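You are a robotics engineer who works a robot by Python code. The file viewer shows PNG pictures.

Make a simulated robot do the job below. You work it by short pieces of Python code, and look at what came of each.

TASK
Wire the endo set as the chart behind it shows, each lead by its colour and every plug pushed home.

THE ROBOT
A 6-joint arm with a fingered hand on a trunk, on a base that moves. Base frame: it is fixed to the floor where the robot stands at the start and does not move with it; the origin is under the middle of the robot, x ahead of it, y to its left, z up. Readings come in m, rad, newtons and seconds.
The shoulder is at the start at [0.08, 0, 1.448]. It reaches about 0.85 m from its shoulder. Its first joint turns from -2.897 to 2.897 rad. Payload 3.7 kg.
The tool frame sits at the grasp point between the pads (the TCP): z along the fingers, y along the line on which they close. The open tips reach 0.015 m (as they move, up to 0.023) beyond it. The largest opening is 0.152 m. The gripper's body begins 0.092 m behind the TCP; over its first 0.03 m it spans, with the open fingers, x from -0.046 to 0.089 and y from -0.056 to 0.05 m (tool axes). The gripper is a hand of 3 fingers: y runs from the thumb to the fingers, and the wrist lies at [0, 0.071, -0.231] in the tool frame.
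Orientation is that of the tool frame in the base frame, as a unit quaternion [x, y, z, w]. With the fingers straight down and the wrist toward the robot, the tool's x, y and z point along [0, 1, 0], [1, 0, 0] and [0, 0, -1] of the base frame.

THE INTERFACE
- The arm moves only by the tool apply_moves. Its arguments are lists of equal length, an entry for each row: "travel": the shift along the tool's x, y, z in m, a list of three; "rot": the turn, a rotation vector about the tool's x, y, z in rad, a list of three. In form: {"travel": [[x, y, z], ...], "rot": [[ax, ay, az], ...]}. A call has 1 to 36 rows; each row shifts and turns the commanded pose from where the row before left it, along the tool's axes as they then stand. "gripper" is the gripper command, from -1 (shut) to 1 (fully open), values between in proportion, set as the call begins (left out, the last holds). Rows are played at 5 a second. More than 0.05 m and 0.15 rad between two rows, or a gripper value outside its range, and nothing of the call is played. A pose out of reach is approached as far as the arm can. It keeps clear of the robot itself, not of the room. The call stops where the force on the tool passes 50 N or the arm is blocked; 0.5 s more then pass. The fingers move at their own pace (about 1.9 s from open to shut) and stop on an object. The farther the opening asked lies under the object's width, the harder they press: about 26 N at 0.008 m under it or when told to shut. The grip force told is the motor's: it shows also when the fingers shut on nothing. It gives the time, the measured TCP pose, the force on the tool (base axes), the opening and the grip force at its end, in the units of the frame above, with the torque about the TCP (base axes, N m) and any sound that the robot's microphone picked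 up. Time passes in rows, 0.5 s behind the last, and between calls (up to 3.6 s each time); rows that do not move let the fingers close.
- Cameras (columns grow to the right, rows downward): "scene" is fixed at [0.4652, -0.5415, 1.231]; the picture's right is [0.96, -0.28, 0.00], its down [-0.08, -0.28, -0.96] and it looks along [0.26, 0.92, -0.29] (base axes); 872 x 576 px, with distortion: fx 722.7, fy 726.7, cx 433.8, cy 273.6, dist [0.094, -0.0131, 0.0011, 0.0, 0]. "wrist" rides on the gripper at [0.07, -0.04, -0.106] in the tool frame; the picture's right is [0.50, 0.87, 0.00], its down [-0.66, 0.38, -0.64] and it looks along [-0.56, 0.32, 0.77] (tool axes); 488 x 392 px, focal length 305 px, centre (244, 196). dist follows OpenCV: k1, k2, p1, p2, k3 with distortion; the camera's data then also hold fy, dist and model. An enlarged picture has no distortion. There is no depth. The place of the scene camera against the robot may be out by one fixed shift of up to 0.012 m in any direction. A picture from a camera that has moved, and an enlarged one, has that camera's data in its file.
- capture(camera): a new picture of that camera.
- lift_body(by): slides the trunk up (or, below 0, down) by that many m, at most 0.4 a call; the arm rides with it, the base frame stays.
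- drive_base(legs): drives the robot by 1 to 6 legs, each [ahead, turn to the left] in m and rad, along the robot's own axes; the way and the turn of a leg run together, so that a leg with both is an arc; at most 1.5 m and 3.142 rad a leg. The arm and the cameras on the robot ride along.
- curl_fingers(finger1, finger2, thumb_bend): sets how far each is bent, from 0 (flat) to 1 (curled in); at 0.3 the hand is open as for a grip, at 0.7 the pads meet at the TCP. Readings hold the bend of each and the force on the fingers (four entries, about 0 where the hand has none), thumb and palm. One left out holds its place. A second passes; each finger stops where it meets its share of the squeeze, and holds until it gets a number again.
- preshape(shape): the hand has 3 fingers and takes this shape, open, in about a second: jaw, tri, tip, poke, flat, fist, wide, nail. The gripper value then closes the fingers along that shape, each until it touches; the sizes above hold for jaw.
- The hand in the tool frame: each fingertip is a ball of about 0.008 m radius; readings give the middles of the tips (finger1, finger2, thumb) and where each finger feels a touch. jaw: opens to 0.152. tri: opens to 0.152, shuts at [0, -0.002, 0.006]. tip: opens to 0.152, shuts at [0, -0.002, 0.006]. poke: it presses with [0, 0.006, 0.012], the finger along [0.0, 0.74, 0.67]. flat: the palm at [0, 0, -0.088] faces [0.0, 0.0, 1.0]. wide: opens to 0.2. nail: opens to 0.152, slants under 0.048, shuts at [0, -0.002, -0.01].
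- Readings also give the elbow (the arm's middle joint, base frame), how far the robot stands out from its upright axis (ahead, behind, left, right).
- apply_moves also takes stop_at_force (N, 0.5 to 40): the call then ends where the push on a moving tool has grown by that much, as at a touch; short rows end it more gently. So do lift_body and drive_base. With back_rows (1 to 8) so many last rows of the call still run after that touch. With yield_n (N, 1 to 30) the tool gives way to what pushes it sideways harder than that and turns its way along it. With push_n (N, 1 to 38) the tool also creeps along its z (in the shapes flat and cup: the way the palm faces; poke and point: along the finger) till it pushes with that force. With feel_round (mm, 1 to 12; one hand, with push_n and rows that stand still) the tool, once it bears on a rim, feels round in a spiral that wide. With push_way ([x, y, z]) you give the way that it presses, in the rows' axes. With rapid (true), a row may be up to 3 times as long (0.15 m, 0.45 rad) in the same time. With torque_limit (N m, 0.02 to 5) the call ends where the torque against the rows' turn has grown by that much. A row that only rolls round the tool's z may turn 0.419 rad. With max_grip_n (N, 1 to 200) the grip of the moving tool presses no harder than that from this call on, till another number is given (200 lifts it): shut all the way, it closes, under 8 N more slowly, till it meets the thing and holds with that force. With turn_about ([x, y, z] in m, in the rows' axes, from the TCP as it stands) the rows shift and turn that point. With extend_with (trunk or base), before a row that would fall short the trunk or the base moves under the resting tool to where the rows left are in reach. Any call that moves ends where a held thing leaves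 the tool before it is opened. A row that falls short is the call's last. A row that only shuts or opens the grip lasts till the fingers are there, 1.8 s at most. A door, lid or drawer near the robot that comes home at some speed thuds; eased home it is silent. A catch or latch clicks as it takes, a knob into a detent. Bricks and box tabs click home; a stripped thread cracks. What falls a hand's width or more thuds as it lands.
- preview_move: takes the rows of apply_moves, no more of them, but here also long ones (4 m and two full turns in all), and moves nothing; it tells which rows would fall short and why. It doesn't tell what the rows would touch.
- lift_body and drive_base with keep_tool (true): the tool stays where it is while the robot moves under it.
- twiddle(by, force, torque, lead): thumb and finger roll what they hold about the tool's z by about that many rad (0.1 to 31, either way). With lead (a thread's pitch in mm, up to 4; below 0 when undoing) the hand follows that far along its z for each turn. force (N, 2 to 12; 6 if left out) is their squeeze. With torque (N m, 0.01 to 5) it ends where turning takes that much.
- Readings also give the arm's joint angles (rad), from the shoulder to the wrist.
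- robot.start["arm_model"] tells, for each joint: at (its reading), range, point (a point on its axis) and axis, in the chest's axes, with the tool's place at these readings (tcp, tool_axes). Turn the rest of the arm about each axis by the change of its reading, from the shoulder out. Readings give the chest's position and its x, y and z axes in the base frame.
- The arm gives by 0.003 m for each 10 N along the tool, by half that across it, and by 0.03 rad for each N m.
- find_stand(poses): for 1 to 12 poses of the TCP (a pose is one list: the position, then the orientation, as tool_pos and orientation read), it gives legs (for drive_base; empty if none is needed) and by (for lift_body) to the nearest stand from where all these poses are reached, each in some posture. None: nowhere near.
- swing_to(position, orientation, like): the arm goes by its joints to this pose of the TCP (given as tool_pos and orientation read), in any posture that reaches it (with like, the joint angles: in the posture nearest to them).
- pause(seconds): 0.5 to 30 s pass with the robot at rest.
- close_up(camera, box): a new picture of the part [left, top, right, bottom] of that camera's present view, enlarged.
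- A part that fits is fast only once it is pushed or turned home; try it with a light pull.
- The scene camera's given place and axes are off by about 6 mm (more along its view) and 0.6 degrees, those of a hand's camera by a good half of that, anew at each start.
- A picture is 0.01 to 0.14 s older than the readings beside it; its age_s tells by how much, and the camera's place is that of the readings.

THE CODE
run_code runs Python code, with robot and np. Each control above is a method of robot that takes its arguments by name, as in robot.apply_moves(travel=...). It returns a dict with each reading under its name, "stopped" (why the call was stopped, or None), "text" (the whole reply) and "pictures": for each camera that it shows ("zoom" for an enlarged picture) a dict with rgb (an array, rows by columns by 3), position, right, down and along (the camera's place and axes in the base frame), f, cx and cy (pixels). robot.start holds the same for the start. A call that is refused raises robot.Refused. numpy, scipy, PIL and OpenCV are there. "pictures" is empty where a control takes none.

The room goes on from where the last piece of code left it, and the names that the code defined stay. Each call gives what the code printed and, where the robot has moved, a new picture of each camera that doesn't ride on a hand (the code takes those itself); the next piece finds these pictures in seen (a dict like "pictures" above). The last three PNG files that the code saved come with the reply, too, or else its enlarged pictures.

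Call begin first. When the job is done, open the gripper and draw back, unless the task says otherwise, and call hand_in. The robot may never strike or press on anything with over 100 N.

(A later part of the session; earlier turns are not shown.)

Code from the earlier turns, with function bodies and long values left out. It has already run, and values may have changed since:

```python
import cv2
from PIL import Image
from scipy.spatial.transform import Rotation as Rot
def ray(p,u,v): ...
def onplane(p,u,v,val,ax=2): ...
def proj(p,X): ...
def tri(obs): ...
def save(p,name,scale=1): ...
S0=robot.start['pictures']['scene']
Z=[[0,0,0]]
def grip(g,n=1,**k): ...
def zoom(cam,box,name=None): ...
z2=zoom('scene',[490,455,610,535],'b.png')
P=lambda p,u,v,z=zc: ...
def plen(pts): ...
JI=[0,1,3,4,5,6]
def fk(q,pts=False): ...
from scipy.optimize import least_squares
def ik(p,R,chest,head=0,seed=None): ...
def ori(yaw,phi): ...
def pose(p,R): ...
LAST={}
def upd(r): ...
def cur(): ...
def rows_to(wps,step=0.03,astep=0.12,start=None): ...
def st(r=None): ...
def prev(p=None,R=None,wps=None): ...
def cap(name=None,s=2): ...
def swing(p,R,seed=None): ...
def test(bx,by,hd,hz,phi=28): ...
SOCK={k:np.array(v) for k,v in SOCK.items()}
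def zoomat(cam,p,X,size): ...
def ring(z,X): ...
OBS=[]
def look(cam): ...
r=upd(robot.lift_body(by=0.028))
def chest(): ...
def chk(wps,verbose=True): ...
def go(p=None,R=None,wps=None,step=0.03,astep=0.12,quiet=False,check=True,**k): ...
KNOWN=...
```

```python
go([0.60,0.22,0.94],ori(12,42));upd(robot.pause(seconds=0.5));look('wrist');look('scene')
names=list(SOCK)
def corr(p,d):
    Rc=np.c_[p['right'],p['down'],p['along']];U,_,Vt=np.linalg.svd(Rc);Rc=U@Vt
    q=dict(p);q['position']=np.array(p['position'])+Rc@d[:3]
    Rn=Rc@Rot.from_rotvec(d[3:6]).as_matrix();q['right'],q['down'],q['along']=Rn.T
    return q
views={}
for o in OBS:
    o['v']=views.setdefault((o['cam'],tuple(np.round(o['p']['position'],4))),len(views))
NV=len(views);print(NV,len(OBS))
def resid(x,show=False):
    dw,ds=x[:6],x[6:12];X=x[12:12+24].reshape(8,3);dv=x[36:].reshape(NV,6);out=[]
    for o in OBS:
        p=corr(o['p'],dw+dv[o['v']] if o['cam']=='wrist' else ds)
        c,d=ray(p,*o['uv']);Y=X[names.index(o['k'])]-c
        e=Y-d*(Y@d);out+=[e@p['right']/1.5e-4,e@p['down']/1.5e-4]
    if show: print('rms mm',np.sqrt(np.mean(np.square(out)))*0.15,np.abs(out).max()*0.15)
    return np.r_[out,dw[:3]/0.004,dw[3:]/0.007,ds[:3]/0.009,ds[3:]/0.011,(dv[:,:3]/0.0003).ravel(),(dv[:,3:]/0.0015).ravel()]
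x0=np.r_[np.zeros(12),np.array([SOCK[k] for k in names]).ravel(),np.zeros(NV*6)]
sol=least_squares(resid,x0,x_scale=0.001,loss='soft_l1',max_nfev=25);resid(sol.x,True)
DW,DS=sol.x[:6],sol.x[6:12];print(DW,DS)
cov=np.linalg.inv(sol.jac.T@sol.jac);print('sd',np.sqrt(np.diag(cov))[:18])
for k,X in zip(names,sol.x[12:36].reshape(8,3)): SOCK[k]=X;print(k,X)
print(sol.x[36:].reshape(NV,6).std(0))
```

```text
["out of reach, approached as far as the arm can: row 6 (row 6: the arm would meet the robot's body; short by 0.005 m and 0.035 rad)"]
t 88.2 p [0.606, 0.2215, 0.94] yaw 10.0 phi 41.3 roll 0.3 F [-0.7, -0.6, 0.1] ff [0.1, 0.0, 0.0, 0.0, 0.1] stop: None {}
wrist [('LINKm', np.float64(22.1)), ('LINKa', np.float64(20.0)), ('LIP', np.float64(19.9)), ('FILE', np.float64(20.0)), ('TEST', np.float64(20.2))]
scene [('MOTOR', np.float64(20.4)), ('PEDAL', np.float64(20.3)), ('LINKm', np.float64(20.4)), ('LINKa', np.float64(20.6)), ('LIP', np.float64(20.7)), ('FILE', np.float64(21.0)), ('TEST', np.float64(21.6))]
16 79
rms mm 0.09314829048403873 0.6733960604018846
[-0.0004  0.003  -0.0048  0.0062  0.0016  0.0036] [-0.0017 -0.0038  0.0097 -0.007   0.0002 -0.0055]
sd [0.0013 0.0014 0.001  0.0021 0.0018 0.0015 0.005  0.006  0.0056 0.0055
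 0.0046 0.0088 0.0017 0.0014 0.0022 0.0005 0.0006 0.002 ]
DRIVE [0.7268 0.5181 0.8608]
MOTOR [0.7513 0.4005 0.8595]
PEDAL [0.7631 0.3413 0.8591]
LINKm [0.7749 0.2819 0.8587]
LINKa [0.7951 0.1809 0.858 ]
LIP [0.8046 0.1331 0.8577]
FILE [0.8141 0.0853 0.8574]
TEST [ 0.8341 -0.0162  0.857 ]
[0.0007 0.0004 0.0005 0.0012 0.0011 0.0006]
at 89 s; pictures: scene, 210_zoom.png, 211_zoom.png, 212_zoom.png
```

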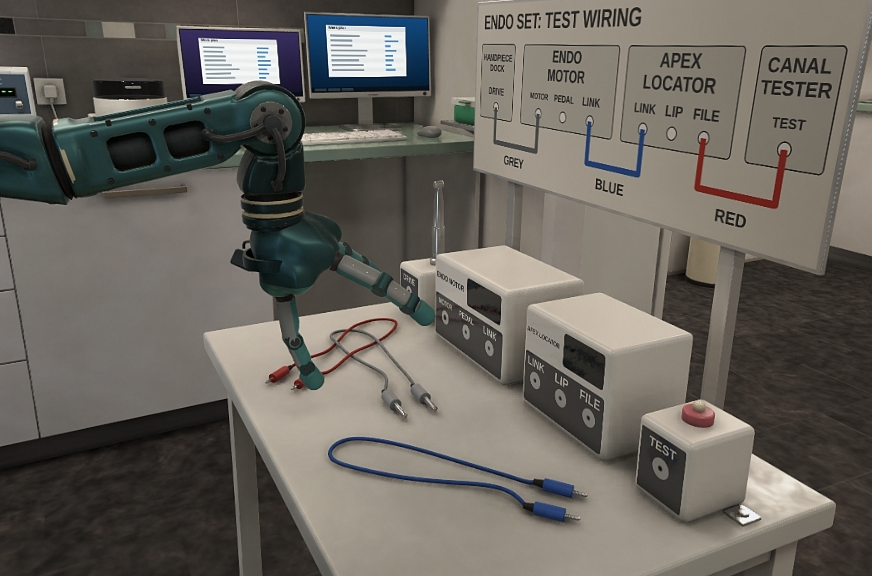

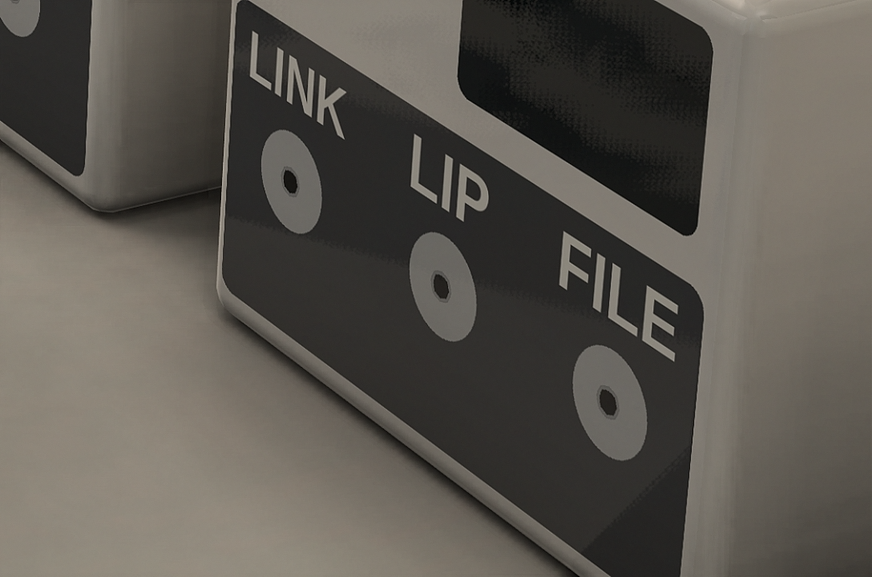

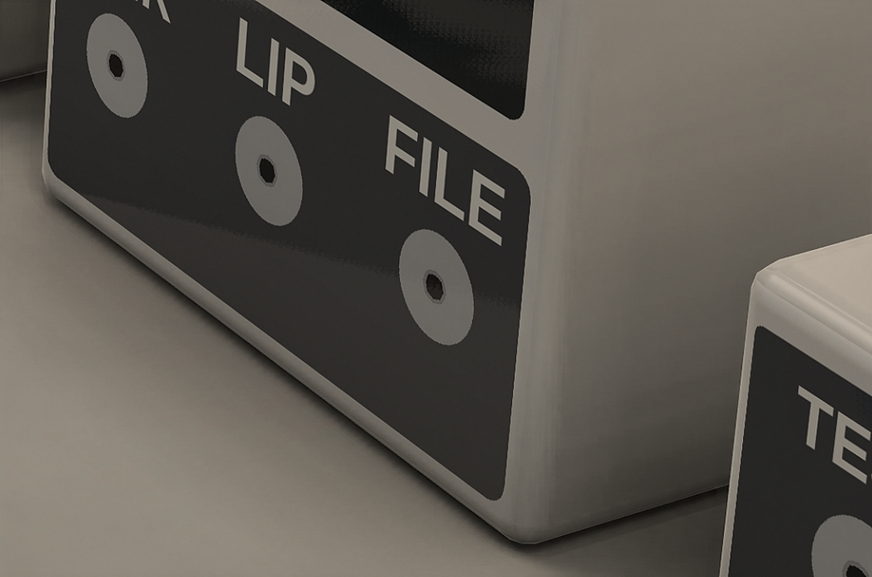

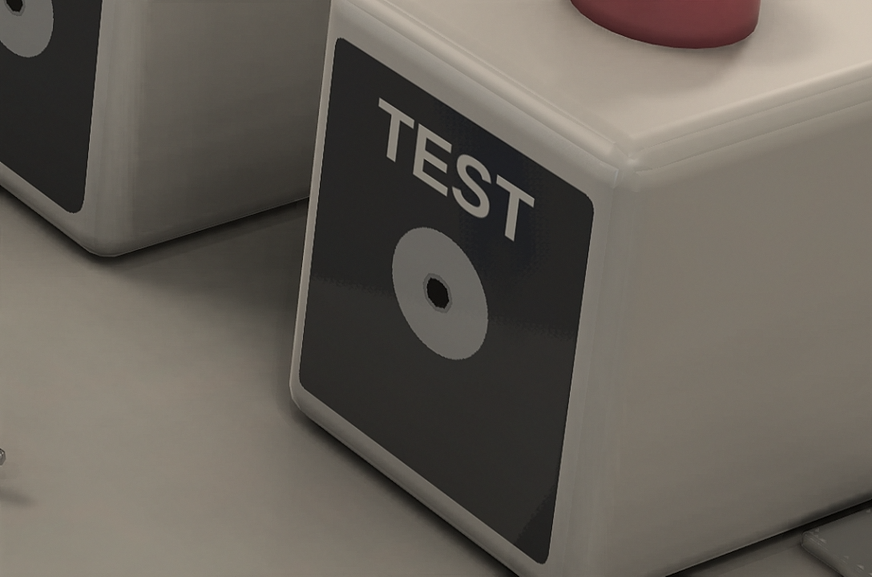

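```python
go([0.68,0.05,0.93],ori(30,33));upd(robot.pause(seconds=0.5));pw=look('wrist');look('scene')
views={}
for o in OBS:
    o['v']=views.setdefault((o['cam'],tuple(np.round(o['p']['position'],4))),len(views))
NV=len(views)
def unpack(x):
    a,off,z=x[12:15];n=np.array([np.cos(a),np.sin(a),0]);t=np.array([-np.sin(a),np.cos(a),0])
    return np.array([n*off+t*s+[0,0,z] for s in x[15:23]])
def resid(x,show=False):
    dw,ds=x[:6],x[6:12];X=unpack(x);dv=x[23:].reshape(NV,6);out=[]
    for o in OBS:
        p=corr(o['p'],dw+dv[o['v']] if o['cam']=='wrist' else ds)
        c,d=ray(p,*o['uv']);Y=X[names.index(o['k'])]-c
        e=Y-d*(Y@d);out+=[e@p['right']/1.0e-4,e@p['down']/1.0e-4]
    if show: print('rms mm',np.sqrt(np.mean(np.square(out)))*0.1,np.abs(out).max()*0.1)
    return np.r_[out,dw[:3]/0.004,dw[3:]/0.007,ds[:3]/0.009,ds[3:]/0.011,(dv[:,:3]/0.0006).ravel(),(dv[:,3:]/0.0025).ravel()]
a=0.198;t=np.array([-np.sin(a),np.cos(a),0])
x0=np.r_[DW,DS,a,0.815,0.858,[SOCK[k]@t for k in names],np.zeros(NV*6)]
sol=least_squares(resid,x0,x_scale=0.001,max_nfev=25);resid(sol.x,True)
DW,DS=sol.x[:6],sol.x[6:12];print(DW,DS,sol.x[12:23],np.diff(sol.x[15:23]))
cov=np.linalg.inv(sol.jac.T@sol.jac);print('sd',np.sqrt(np.diag(cov))[:18])
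for k,X in zip(names,unpack(sol.x)): SOCK[k]=X;print(k,X)
print(sol.x[23:].reshape(NV,6).std(0))
YAW=np.degrees(sol.x[12]);NN=np.array([np.cos(sol.x[12]),np.sin(sol.x[12]),0]);TT=np.array([-NN[1],NN[0],0]);UP=np.array([0,0,1.])
def Zm(cam,X,size=0.08,name=None):
    p=robot.capture(camera=cam)['pictures'][cam];D=DW if cam=='wrist' else DS
    z=corr(zoomat(cam,corr(p,D),X,size),D)
    if name: save(z,name,2 if cam=='wrist' else 1)
    return z
zb=Zm('wrist',[0.74,0.005,0.826],0.1,'a.png');save(pw,'b.png',2)
```

```text
t 90.6 p [0.6802, 0.0481, 0.9294] yaw 30.1 phi 33.0 roll -0.2 F [-0.2, -0.4, -0.4] ff [0.1, 0.0, 0.0, 0.0, 0.1] stop: None {}
wrist [('LINKa', np.float64(23.2)), ('LIP', np.float64(21.6)), ('FILE', np.float64(20.5)), ('TEST', np.float64(20.1))]
scene [('LINKm', np.float64(20.5)), ('LINKa', np.float64(20.6)), ('LIP', np.float64(20.8)), ('FILE', np.float64(21.0)), ('TEST', np.float64(21.6))]
rms mm 0.03199646998924517 0.14246457924079944
[ 0.0013  0.0038 -0.0044  0.0042 -0.0014  0.0002] [-0.0072 -0.0089  0.0184 -0.0117  0.006  -0.0087] [ 0.1916  0.8137  0.8609  0.3695  0.249   0.1889  0.1287  0.0265 -0.0218
 -0.0699 -0.1721] [-0.1205 -0.0602 -0.0602 -0.1021 -0.0483 -0.0481 -0.1022]
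sd [0.0012 0.0015 0.001  0.0014 0.0016 0.0013 0.0035 0.0048 0.0028 0.0043
 0.003  0.0077 0.0023 0.0005 0.0021 0.0019 0.0017 0.0017]
DRIVE [0.7285 0.5177 0.8609]
MOTOR [0.7514 0.3995 0.8609]
PEDAL [0.7629 0.3404 0.8609]
LINKm [0.7743 0.2813 0.8609]
LINKa [0.7938 0.181  0.8609]
LIP [0.803  0.1336 0.8609]
FILE [0.8122 0.0864 0.8609]
TEST [ 0.8316 -0.014   0.8609]
[0.0004 0.0003 0.0004 0.001  0.0011 0.0009]
at 91 s; pictures: scene, a.png, b.png
```

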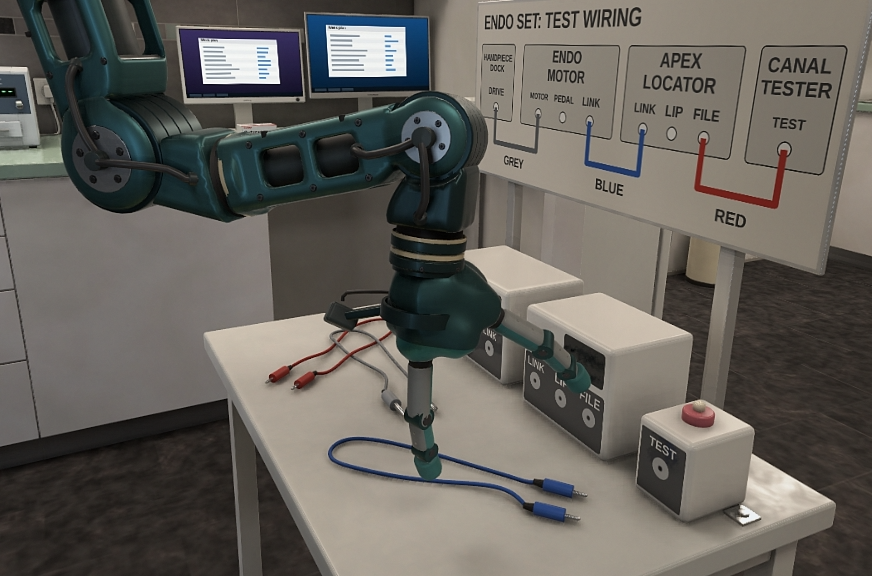

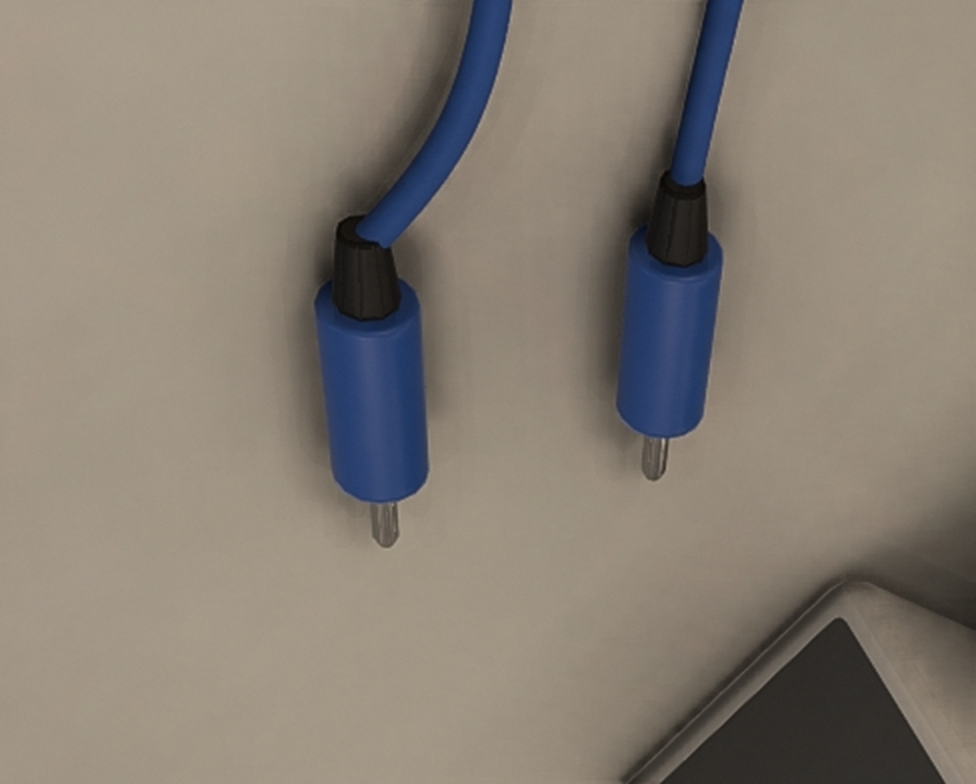

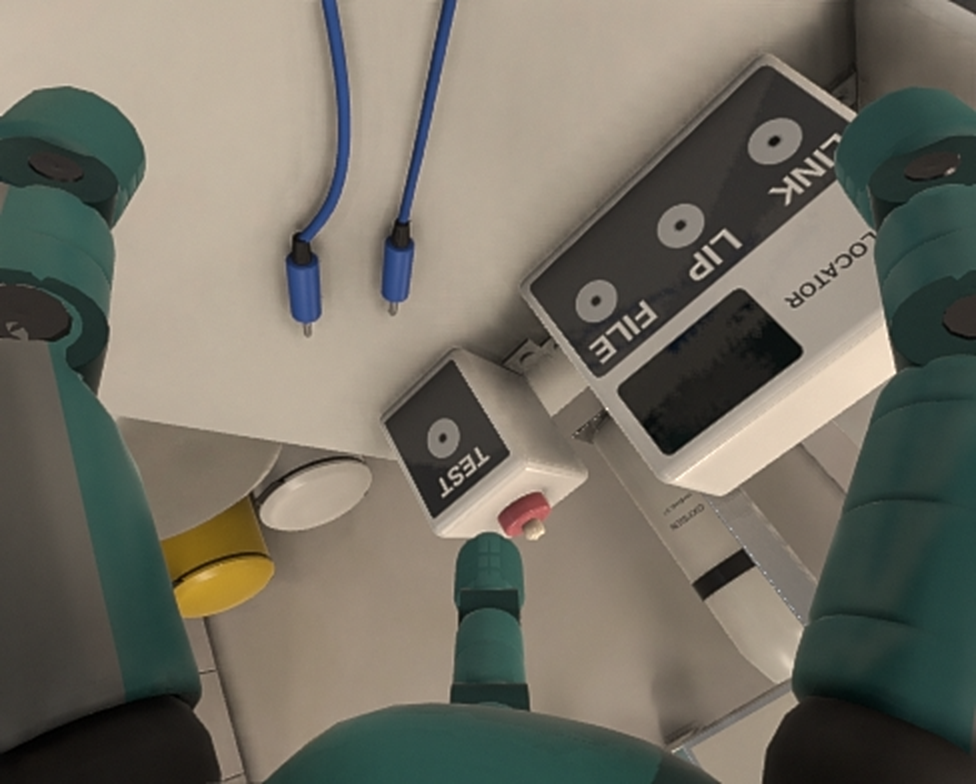

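```python
z2c=corr(z2,DS)
for nm,pairs in {'b1':[((654,457),(386/2,544/2)),((243,367),(362/2,230/2))],'b2':[((708,290),(654/2,477/2)),((316,196),(684/2,182/2))]}.items():
    Xs=[tri([(z2c,*a),(zb,*b)]) for a,b in pairs];print(nm,Xs)
    d=Xs[0][0]-Xs[1][0];print(np.linalg.norm(d),np.degrees(np.arctan2(d[1],d[0])))
DIM={'blue':dict(L=0.028,R=0.006,pl=0.014,pr=0.00175,bl=0.010),'red':dict(L=0.030,R=0.007,pl=0.018,pr=0.002,bl=0.010),'grey':dict(L=0.030,R=0.0075,pl=0.030,pr=0.0032,bl=0.010)}
def basis(a):
    u=np.cross(a,[0,0,1.]);u/=np.linalg.norm(u);return u,np.cross(u,a)
def projn(p,X):
    X=np.atleast_2d(X)-p['position'];zc=X@p['along']
    return np.c_[p['cx']+p['f']*(X@p['right'])/zc,p['cy']+p['f']*(X@p['down'])/zc]
def circ(c,a,r,n=40):
    u,v=basis(a);t=np.linspace(0,2*np.pi,n,endpoint=False)[:,None];return c+r*(np.cos(t)*u+np.sin(t)*v)
def overlay(z,plugs,name,pts=(),s=None):
    s=s or (2 if z['rgb'].shape[1]<600 else 1)
    im=cv2.resize(np.asarray(z['rgb']).astype(np.uint8),None,fx=s,fy=s,interpolation=cv2.INTER_CUBIC)
    for col,F,a in plugs:
        D=DIM[col]
        for c0,c1,r in [(F,F-a*D['L'],D['R']),(F,F+a*D['pl'],D['pr'])]:
            P=projn(z,np.r_[circ(c0,a,r),circ(c1,a,r)])*s-0.5
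            cv2.polylines(im,[cv2.convexHull((P*16).astype(np.int32))],True,(255,255,0),1,cv2.LINE_AA,4)
    for X in pts:
        u,v=projn(z,X)[0]*s-0.5;cv2.drawMarker(im,(int(round(u)),int(round(v))),(0,255,0),cv2.MARKER_CROSS,14,1)
    Image.fromarray(im).save(name)
def masks(z,col):
    im=cv2.GaussianBlur(np.asarray(z['rgb']).astype(np.float32),(0,0),0.8);r,g,b=im[...,0],im[...,1],im[...,2];S=r+g+b+6
    if col=='blue': m=((b-r)/S>0.14)&((b-g)/S>0.09)
    elif col=='red': m=((r-g)/S>0.2)
    else: m=(np.abs(r-b)/S<0.016)&(np.abs(g-r)/S<0.016)&(S>110)
    teal=((g-r)/S>0.05)&((b-g)/S<0.04)
    return m,teal
def unit(yaw,pitch): return np.array([np.cos(pitch)*np.cos(yaw),np.cos(pitch)*np.sin(yaw),np.sin(pitch)])
def fitplug(zs,col,F,a,free=False,flat=False,tol=(2.0,1.2,0.6,0.4),extra=()):
    D=dict(DIM[col]);x=np.r_[F,np.arctan2(a[1],a[0]),np.arcsin(a[2]),D['L'],D['R']];x00=x.copy();E=[]
    for z in zs:
        m,teal=masks(z,col);m=cv2.morphologyEx(m.astype(np.uint8),cv2.MORPH_OPEN,np.ones((3,3)))
        cs,_=cv2.findContours(m,cv2.RETR_EXTERNAL,cv2.CHAIN_APPROX_NONE);P=np.concatenate([c[:,0] for c in cs])
        bad=cv2.dilate(teal.astype(np.uint8),np.ones((9,9)));H,W=m.shape
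        P=P[(bad[P[:,1],P[:,0]]==0)&(P[:,0]>2)&(P[:,1]>2)&(P[:,0]<W-3)&(P[:,1]<H-3)][::2]+0.5;E.append(P)
    def sd(x,z,P):
        a=unit(x[3],x[4]);F=x[:3];Q=projn(z,np.r_[circ(F,a,x[6],72),circ(F-a*x[5],a,x[6],72)])
        from scipy.spatial import ConvexHull
        eq=ConvexHull(Q).equations;sc=z['f']/((F-z['position'])@z['along'])
        return ((P@eq[:,:2].T+eq[:,2]).max(1)+0.5)/sc*1000
    for t in tol:
        Ps=[P[np.abs(sd(x,z,P))<t] for z,P in zip(zs,E)]
        def f(x):
            ex=[(projn(z,x[:3]+unit(x[3],x[4])*(D['pl'] if s is None else s))[0]-np.array(uv))/(z['f']/((x[:3]-z['position'])@z['along']))*1000*5 for z,uv,s in extra]
            return np.concatenate([sd(x,z,P) for z,P in zip(zs,Ps)]+ex+[(x[5:]-x00[5:])*(10 if free else 1e5),[x[4]*(1e4 if flat else 0.1)],(x[:3]-x00[:3])*30])
        o=least_squares(f,x,x_scale=[1e-3]*3+[0.03,0.03,1e-3,1e-3],loss='soft_l1',f_scale=0.15,diff_step=None);x=o.x
    print('fit',col,'F',x[:3],'yaw %.1f pitch %.1f L %.1f R %.2f'%(np.degrees(x[3]),np.degrees(x[4]),x[5]*1e3,x[6]*1e3),'n',[len(P) for P in Ps],'rms %.2f'%np.sqrt(np.mean(o.fun**2)))
    return x[:3],unit(x[3],x[4])
B=[]
for ta,tb,yaw in [((654,457),(193,272),-38),((708,290),(327,238.5),-40)]:
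    T=tri([(z2c,*ta),(zb,*tb)])[0];a=unit(np.radians(yaw),0);B.append(fitplug([z2c,zb],'blue',T-a*0.014,a,free=True))
overlay(z2c,[('blue',*b) for b in B],'a.png');overlay(zb,[('blue',*b) for b in B],'b.png')
```

```text
b1 [(array([ 0.7498, -0.0204,  0.8267]), [np.float64(0.0003476633540308853), np.float64(0.0003476633540307601)]), (array([0.7083, 0.011 , 0.8262]), [np.float64(0.00014078129417344345), np.float64(0.00014078129417349977)])]
0.05203720138063709 -37.13663015425706
b2 [(array([0.7733, 0.0103, 0.8262]), [np.float64(0.0002413614226612414), np.float64(0.0002413614226612551)]), (array([0.7318, 0.0418, 0.8276]), [np.float64(8.167581442980342e-05), np.float64(8.167581442985642e-05)])]
0.052148861030498345 -37.19383941819507
fit blue F [ 0.738  -0.0117  0.8269] yaw -36.8 pitch -0.2 L 27.1 R 5.82 n [291, 124] rms 0.13
fit blue F [0.7616 0.0189 0.8267] yaw -36.6 pitch -2.3 L 27.3 R 5.80 n [284, 111] rms 0.13
at 91 s; pictures: a.png, b.png
```

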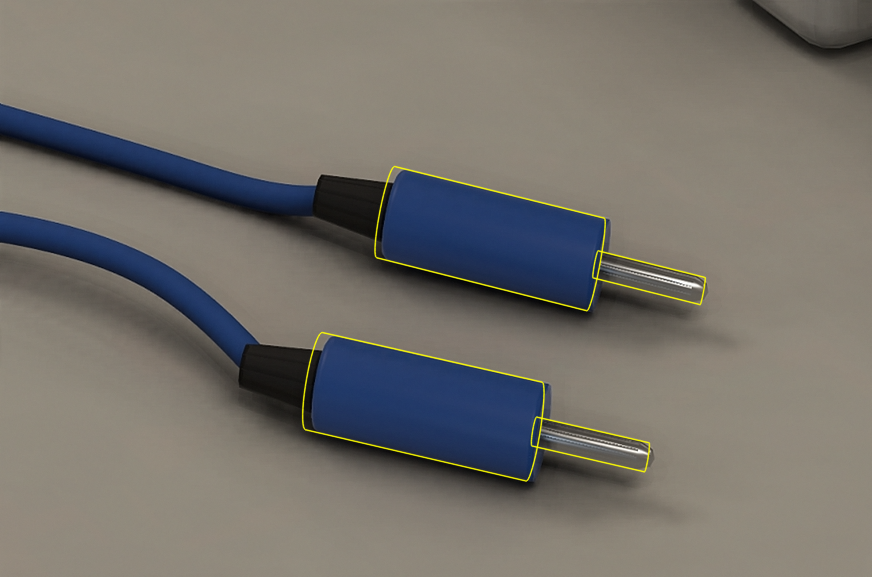

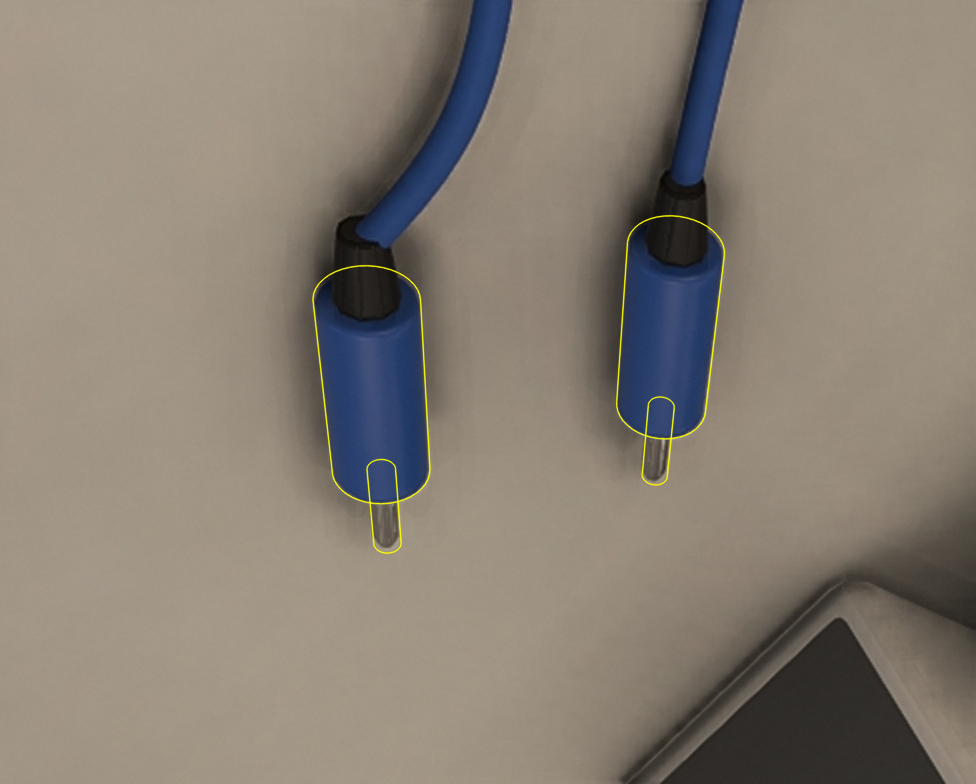

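```python
DIM['blue'].update(L=0.0272,R=0.0058,pl=0.0146)
def curl(f=None,t=None,f2=None):
    k={}
    if f is not None: k.update(finger1=f,finger2=f if f2 is None else f2)
    if t is not None: k['thumb_bend']=t
    r=upd(robot.curl_fingers(**k));print('curl',r['bend'],r['fingertips'],'ff',r['finger forces'],'gf',r['grasp_force'],'F',r['force'],[l for l in r['text'].split('\n') if l.split(':')[0] not in KNOWN]);return r
def tips():
    p,R=cur();return p+np.array(LAST['fingertips'])@R.T
curl(0.45,1.0);curl(0.62,1.0)
R=ori(-37,30)
go([0.685,-0.035,0.88],R)
go([0.685,-0.035,0.842],R)
r=go([0.685,-0.035,0.822],R,step=0.001,stop_at_force=2)
print(tips());print(r['text'])
zs=Zm('scene',cur()[0]+[0,0,0.03],0.12,'a.png');cap('b.png')
```

```text
curl [0.44, 0.43, 0.73] [[0.0501, 0.0289, 0.0067], [-0.0522, 0.0294, 0.0073], [0.0014, 0.0035, -0.0069]] ff [0.2, 0.1, 0.1, 0.0, 0.0, 0.0] gf 0.0 F [-0.4, 0.2, 0.4] []
curl [0.62, 0.62, 1.0] [[0.0208, 0.0122, 0.0063], [-0.0206, 0.0115, 0.006], [0.0007, 0.0284, -0.0417]] ff [0.0, 0.0, 0.0, 0.0, 0.0, 0.0] gf 0.0 F [0.4, 0.1, 0.2] []
t 96.3 p [0.6843, -0.0341, 0.8804] yaw -37.4 phi 30.3 roll 0.1 F [0.3, -0.6, 0.3] ff [0.1, 0.0, 0.0, 0.0, 0.0] stop: None {}
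t 97.2 p [0.6845, -0.0352, 0.8421] yaw -36.6 phi 29.9 roll 0.0 F [0.2, -0.1, 0.2] ff [0.1, 0.0, 0.1, 0.1, 0.0] stop: None {}
['touch: [[0.0222, 0.0068, 0.016], -, -]', "stopped in row 15: the force on the tool changed by as much as was asked; the commanded pose now lies on the row's line, as far along as the tool got"]
t 100.7 p [0.6842, -0.0352, 0.8307] yaw -36.6 phi 29.9 roll 0.0 F [-0.1, 0.5, 0.0] ff [0.7, 0.0, 0.1, 0.0, 0.0] stop: stopped in row 15: the force on the tool changed by as much as was asked; the commanded pose now lies on the row's line, as far along as the tool got {}
[[ 0.7076 -0.0267  0.8313]
 [ 0.6823 -0.0595  0.8312]
 [ 0.6897 -0.0393  0.8806]]
time_s: 100.7
tool_pos: [0.6842, -0.0352, 0.8307]
orientation: [0.863, 0.434, 0.116, 0.23]
force: [-0.1, 0.5, 0.0]
wrist_torque: [0.01, -0.03, 0.02]
grip_width: 0.0386
grasp_force: 0.7
shape: fingers
bend: [0.62, 0.62, 1.0]
finger forces: [0.7, 0.0, 0.1, 0.0, 0.0, 0.1]
fingertips: [[0.0208, 0.0122, 0.0063], [-0.0206, 0.0115, 0.006], [0.0, 0.0308, -0.0399]]
touch: [[0.0222, 0.0068, 0.016], -, -]
joint angles: [0.759, 0.211, 0.0, 1.176, 0.014, -1.564, 0.079]
elbow: [0.4286, 0.1325, 1.15]
joints allow a turn about the tool's z of: [2.793, -3.142]
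trunk travel left (down, up): [-0.834, 0.006]
robot x, y, heading: [0.2614, 0.1686, 0.196]
stands out: [0.426, 0.268, 0.304, 0.335]
chest position: [0.2617, 0.1712, 1.4739]
chest axes: [[0.9805, 0.1965, 0.0], [-0.1965, 0.9805, 0.0], [0.0, 0.0, 1.0]]
stopped in row 15: the force on the tool changed by as much as was asked; the commanded pose now lies on the row's line, as far along as the tool got
at 101 s; pictures: scene, a.png, b.png
```

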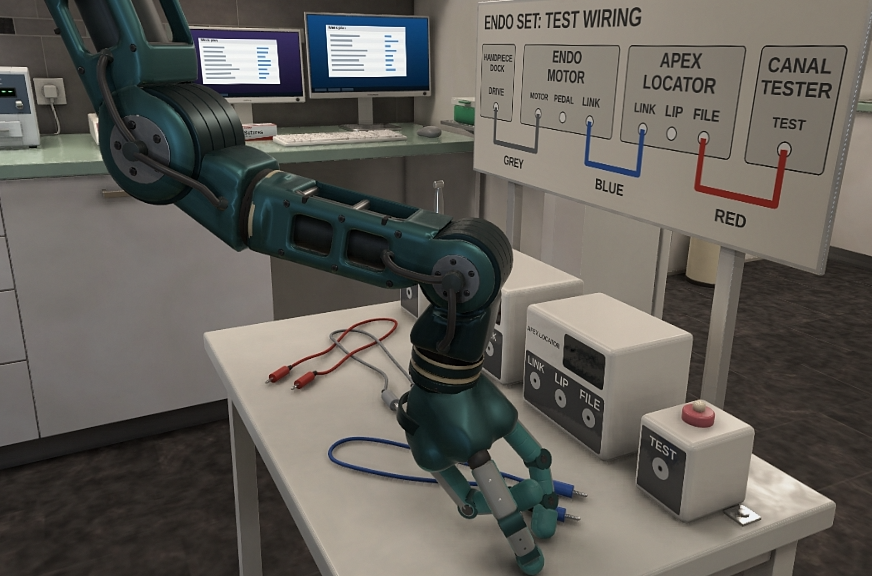

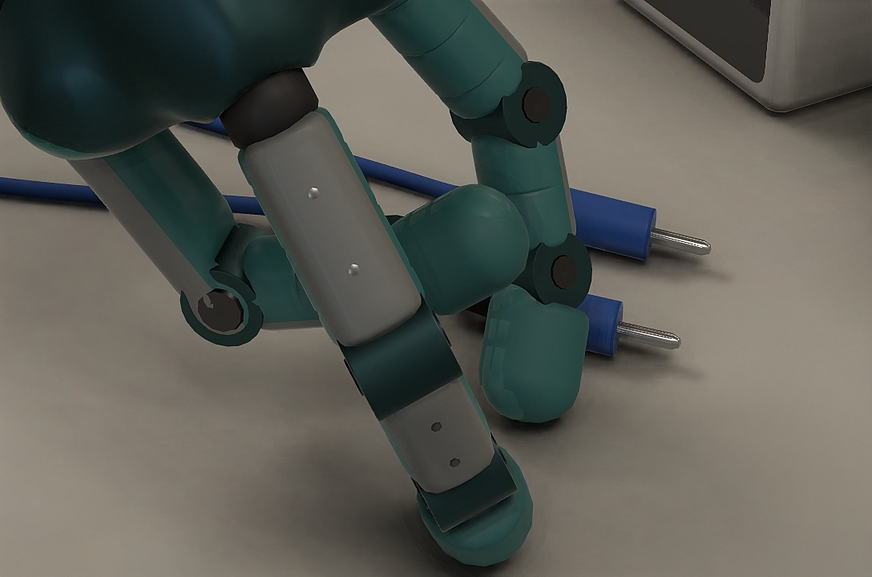

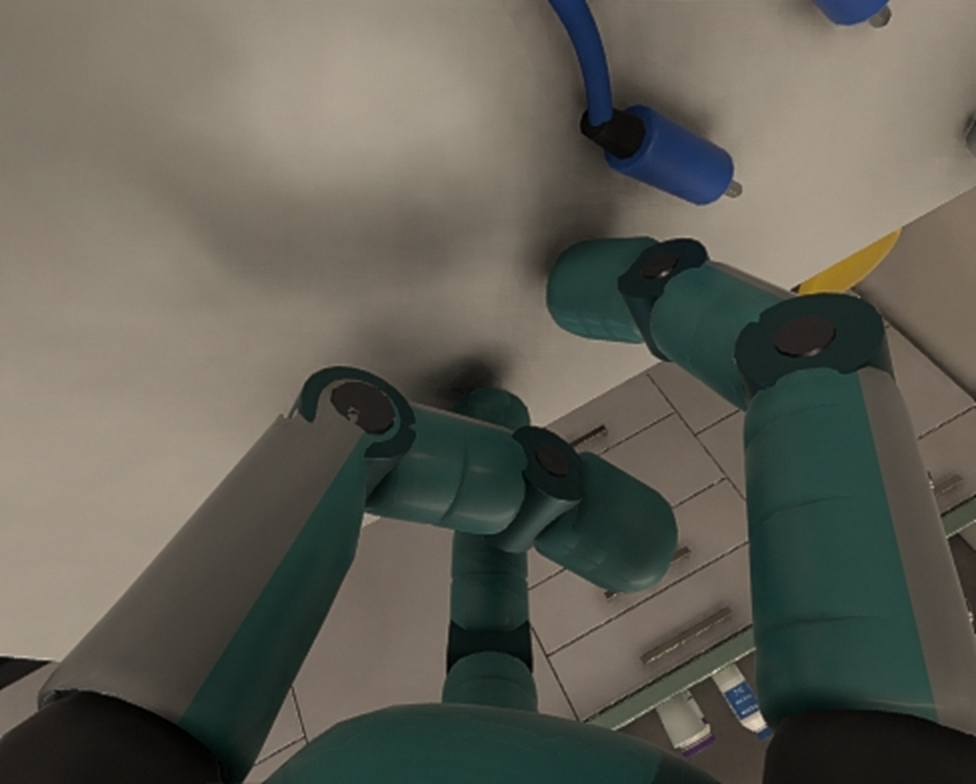

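```python
ZT=0.8205
def hd(yaw): return np.array([np.cos(np.radians(yaw)),np.sin(np.radians(yaw)),0])
def yawof(a): return np.degrees(np.arctan2(a[1],a[0]))
def settle(p,R,n=2,tol=0.0005):
    for i in range(n):
        p0,R0=cur()
        if np.linalg.norm(p0-p)<tol and Rot.from_matrix(R0.T@R).magnitude()<0.008: break
        go(p,R,quiet=True,check=False)
    st()
def pinch_pose(col,F,a,back=0.016,phi=30,rev=False,clear=0.0004):
    yaw=yawof(a)+(180 if rev else 0);R=ori(yaw,phi)
    yy=(DIM[col]['R']+0.0095)*np.tan(np.pi/6)
    c=F-hd(yawof(a))*back;c=np.array([c[0],c[1],ZT+0.0108+clear])
    return c-R@np.array([0,yy,0.006]),R
F,a=B[0];pg,Rg=pinch_pose('blue',F,a);print(pg)
p,R=cur();go(p+[0,0,0.035],R)
go(pg+[0,0,0.035],Rg);go(pg+[0,0,0.008],Rg,step=0.01);settle(pg+[0,0,0.008],Rg)
go(pg,Rg,step=0.002,stop_at_force=3);print(tips())
Zm('scene',F,0.08,'a.png');Zm('wrist',F-a*0.01,0.06,'b.png')
```

```text
[0.7166 0.0043 0.8325]
t 101.6 p [0.6843, -0.0355, 0.8646] yaw -36.6 phi 29.9 roll 0.0 F [0.0, -0.6, 0.1] ff [0.0, 0.1, 0.1, 0.0, 0.0] stop: None {}
t 102.7 p [0.7155, 0.0042, 0.8689] yaw -37.2 phi 29.7 roll -0.0 F [0.4, -0.4, -0.3] ff [0.0, 0.1, 0.0, 0.0, 0.1] stop: None {}
t 103.7 p [0.7187, 0.0051, 0.8393] yaw -36.8 phi 30.3 roll 0.2 F [-0.3, 0.5, -0.5] ff [0.0, 0.0, 0.0, 0.0, 0.0] stop: None {}
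t 104.9 p [0.7168, 0.0042, 0.8417] yaw -36.7 phi 30.0 roll 0.1 F [-0.7, -0.8, -0.9] ff [0.1, 0.0, 0.0, 0.0, 0.0] stop: None {}
t 106.2 p [0.717, 0.0043, 0.8308] yaw -36.8 phi 30.1 roll 0.2 F [0.7, -0.3, -0.2] ff [0.0, 0.1, 0.0, 0.1, 0.1] stop: None {}
[[ 0.7404  0.0132  0.8315]
 [ 0.715  -0.02    0.8313]
 [ 0.7222  0.0001  0.8808]]
at 106 s; pictures: scene, a.png, b.png
```

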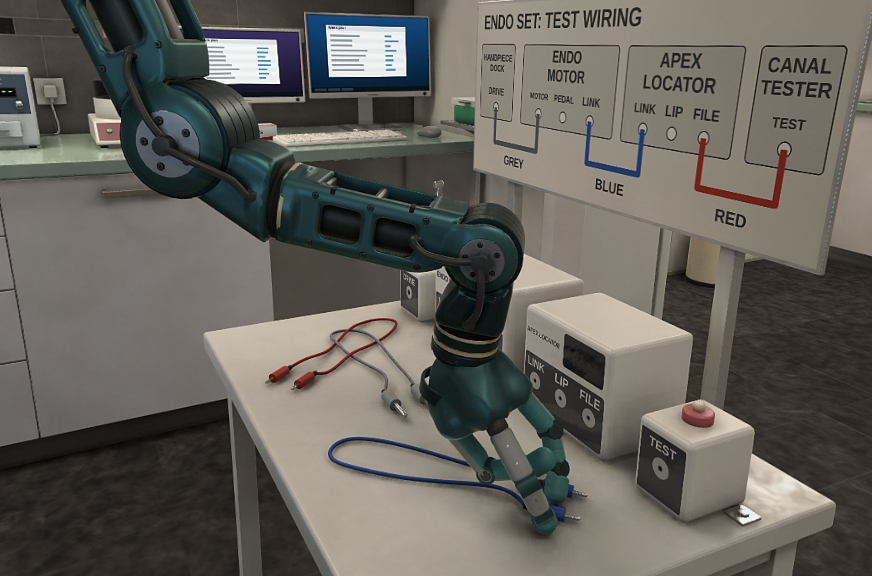

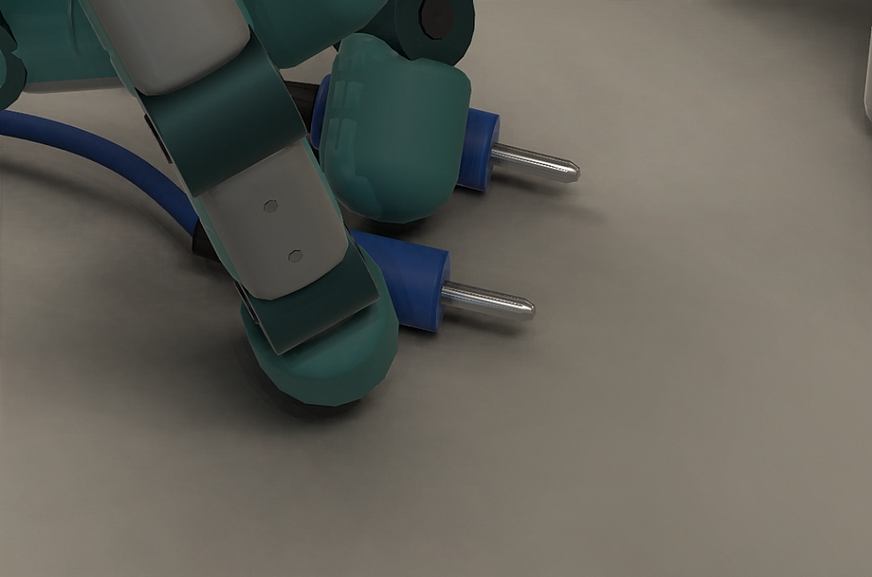

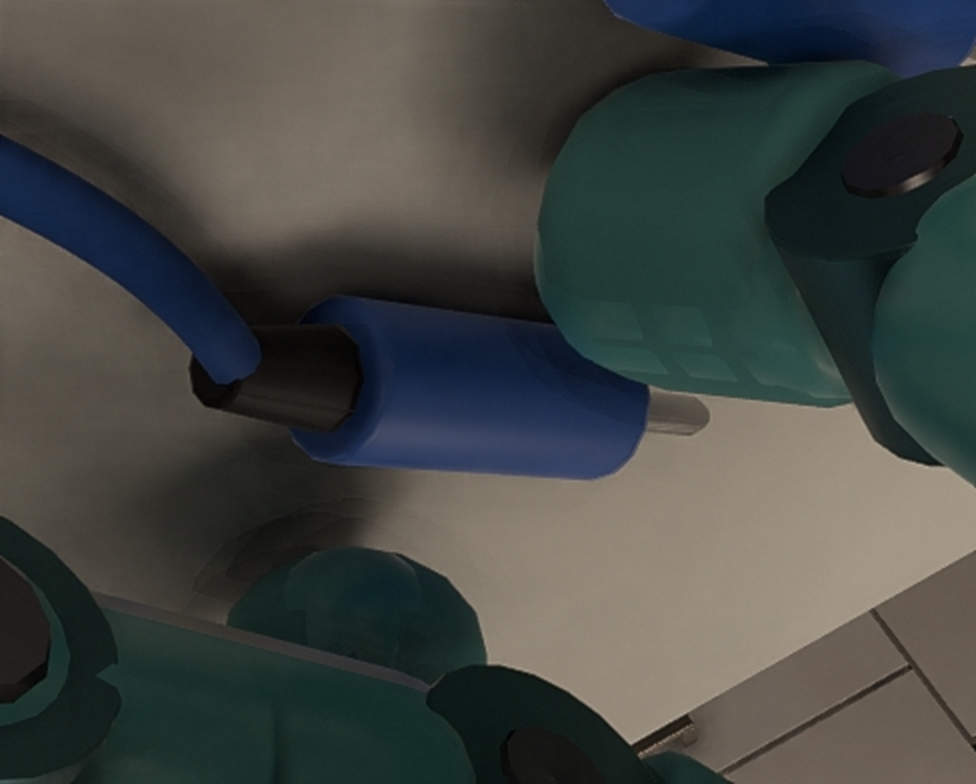

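```python
CMD=[*cur()]
def cmdpose(): return CMD[0].copy(),CMD[1].copy()
def blend(w):
    p,R=cur();CMD[0]=CMD[0]+w*(p-CMD[0]);CMD[1]=CMD[1]@Rot.from_rotvec(w*Rot.from_matrix(CMD[1].T@R).as_rotvec()).as_matrix()
def go(p=None,R=None,wps=None,step=0.03,astep=0.12,quiet=False,check=True,w=0.3,tail=1,**k):
    wps=wps or [(p,R)]
    if check and chk(wps,False)>0.003:
        chk(wps);raise Exception('unreachable')
    tr,ro=rows_to(wps,step,astep,cmdpose())
    tr+=Z*tail;ro+=Z*tail
    for i in range(0,len(tr),36):
        r=upd(robot.apply_moves(travel=tr[i:i+36],rot=ro[i:i+36],**k))
        for t,a in zip(tr[i:i+36],ro[i:i+36]):
            CMD[0]=CMD[0]+CMD[1]@t;CMD[1]=CMD[1]@Rot.from_rotvec(a).as_matrix()
        extra=[l for l in r['text'].split('\n') if l.split(':')[0] not in KNOWN]
        if extra and (not quiet or r['stopped']): print(extra)
        bad=r['stopped'] or any('short' in l for l in extra)
        if bad: break
    blend(1.0 if bad else w)
    r['bad']=bad
    if not quiet or bad: st(dict(r,stopped=bool(bad)))
    return r
def rel(d,**k):
    p,R=cmdpose();return go(p+np.array(d),R,check=False,**k)
rel([0,0,0.0013])
curl(0.72);curl(0.72)
print(tips())
Zm('wrist',F-a*0.01,0.06,'a.png')
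rel([0,0,0.025],step=0.004)
zs=Zm('scene',F+[0,0,0.025],0.08,'b.png');zw=Zm('wrist',F-a*0.01+[0,0,0.025],0.06,'c.png')
```

```text
t 106.9 p [0.7153, 0.0049, 0.8328] yaw -36.8 phi 30.1 roll 0.2 F [0.0, 0.6, -0.3] ff [0.0, 0.0, 0.1, 0.1, 0.0] stop: False {}
curl [0.68, 0.67, 1.0] [[0.0101, 0.0055, 0.0073], [-0.0115, 0.0064, 0.0067], [0.0002, 0.029, -0.0411]] ff [8.0, 8.4, 0.0, 0.0, 0.0, 0.1] gf 8.4 F [0.1, -0.9, 3.5] ['touch: [[0.0045, 0.0047, 0.009], [-0.0057, 0.0056, 0.0103], -]']
curl [0.68, 0.68, 1.0] [[0.0101, 0.0055, 0.0073], [-0.0115, 0.0064, 0.0067], [0.0002, 0.0287, -0.0415]] ff [8.0, 8.0, 0.0, 0.0, 0.0, 0.0] gf 7.8 F [0.2, -0.9, 3.7] ['touch: [[0.0051, 0.0056, 0.0095], [-0.0059, 0.005, 0.0089], -]']
[[ 0.7295  0.0071  0.8304]
 [ 0.7169 -0.0104  0.8313]
 [ 0.7199  0.0018  0.8842]]
['stopped in row 5: the held thing left the tool; the commanded pose is now the measured one']
t 110.6 p [0.716, 0.005, 0.8447] yaw -36.7 phi 30.0 roll 0.4 F [0.3, -0.4, 0.9] ff [0.0, 0.0, 0.1, 0.0, 0.0] stop: True {}
at 111 s; pictures: scene, a.png, b.png, c.png
```

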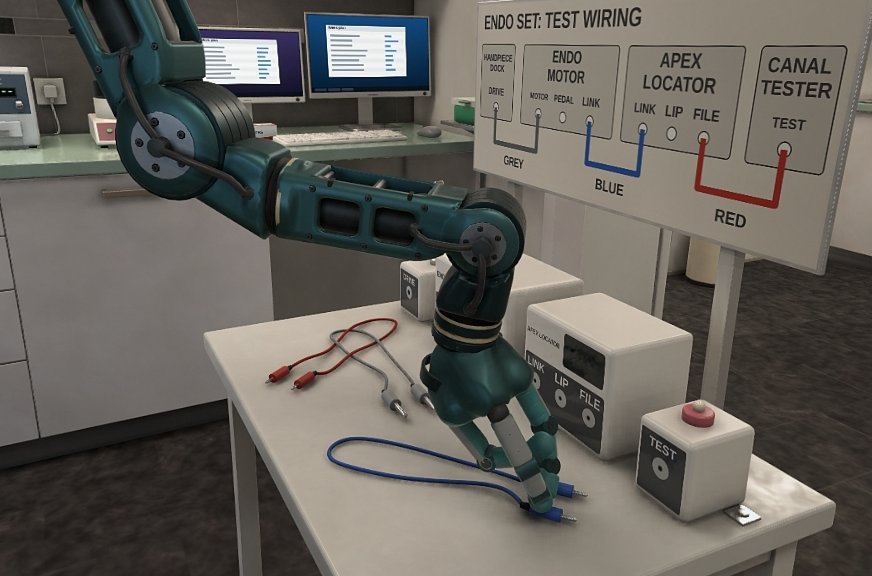

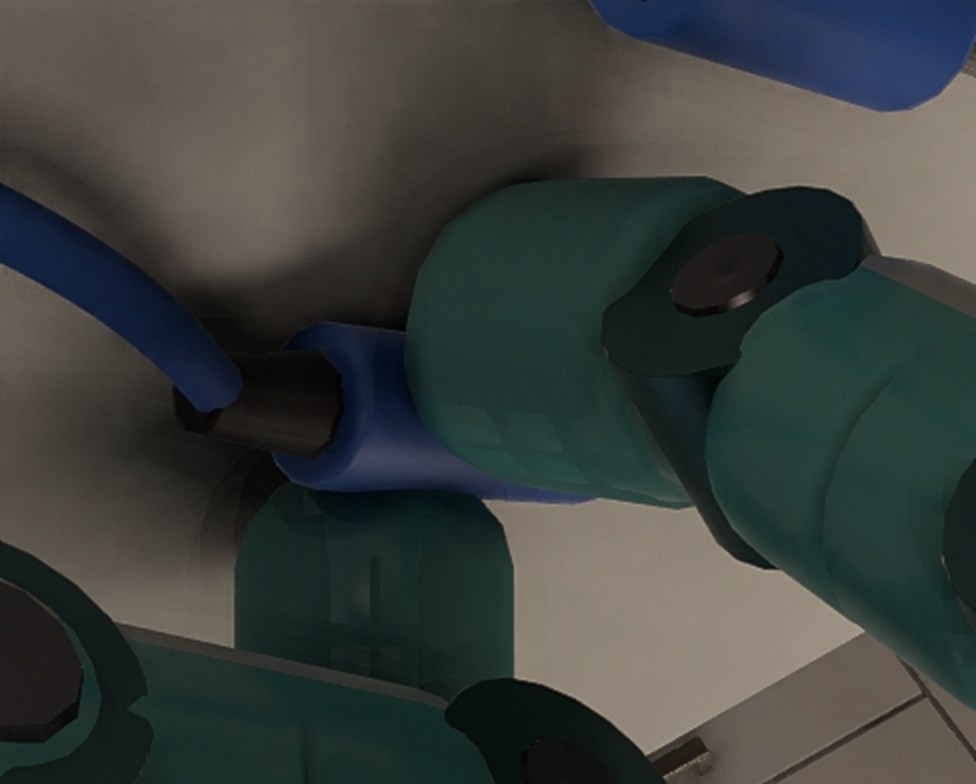

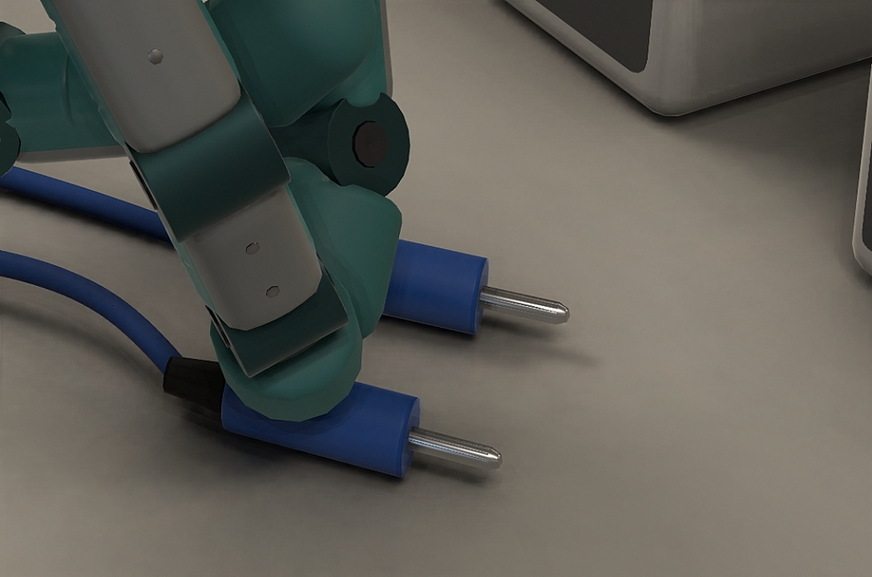

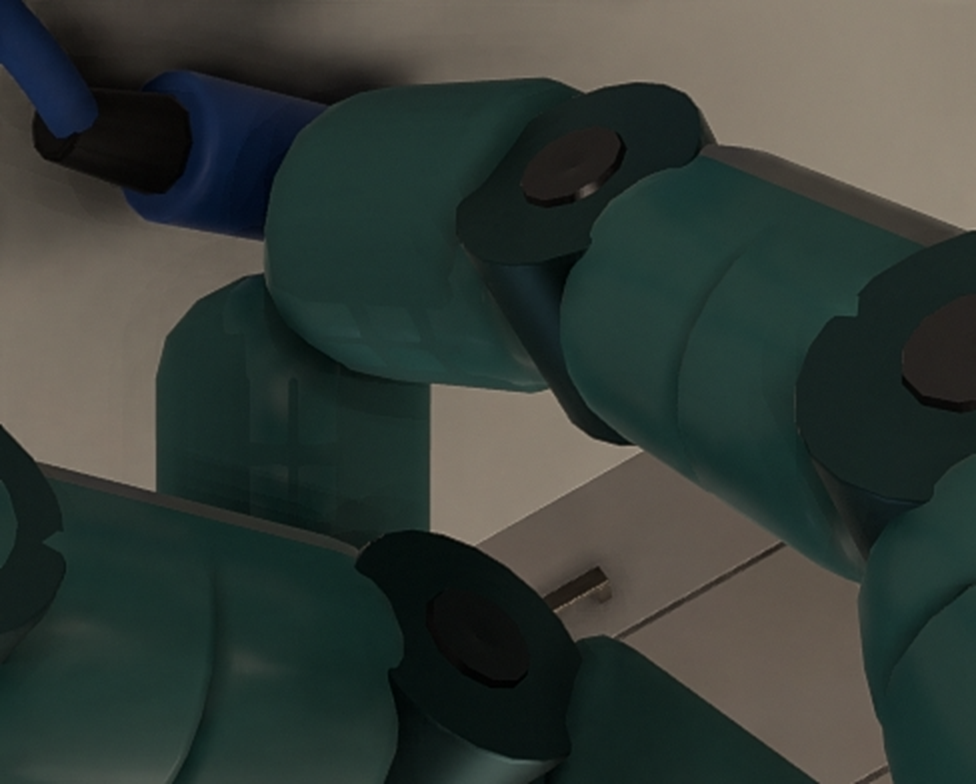

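```python
go([0.68,-0.02,0.92],ori(-37,30));go([0.66,-0.02,0.93],ori(-18,20))
def G(g,n=2,**k):
    r=upd(robot.apply_moves(travel=Z*n,rot=Z*n,gripper=g,**k));print('grip',g,r['grip_width'],r['bend'],r['fingertips'],'ff',r['finger forces'],'gf',r['grasp_force'],'F',r['force'],[l for l in r['text'].split('\n') if l.split(':')[0] not in KNOWN]);return r
upd(robot.preshape(shape='nail'));G(-0.6)
def shot(name,size=0.1,cam='scene',off=(0,0,0.02)):
    z=Zm(cam,cur()[0]+np.array(off),size);overlay(z,[],name,list(tips()));return z
shot('a.png')
curl(t=1.0);curl(t=1.0);shot('b.png')
for b in (0.70,0.72,0.75):
    curl(b)
    if b==0.70: shot('c.png')
```

```text
t 111.9 p [0.6799, -0.0195, 0.9201] yaw -37.3 phi 30.3 roll -0.2 F [0.2, -0.4, -0.1] ff [0.0, 0.1, 0.0, 0.1, 0.1] stop: False {}
chk err 0.0213 end [ 0.79  0.16  1.59 -0.1  -2.01 -0.31] min q5 -2.01 min elbow 1.59
Traceback (most recent call last):
  File "code24", line 2, in <module>
    go([0.68,-0.02,0.92],ori(-37,30));go([0.66,-0.02,0.93],ori(-18,20))
                                      ~~^^^^^^^^^^^^^^^^^^^^^^^^^^^^^^^
  File "code23", line 9, in go
    chk(wps);raise Exception('unreachable')
             ^^^^^^^^^^^^^^^^^^^^^^^^^^^^^^
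Exception: unreachable
at 112 s; pictures: scene
```

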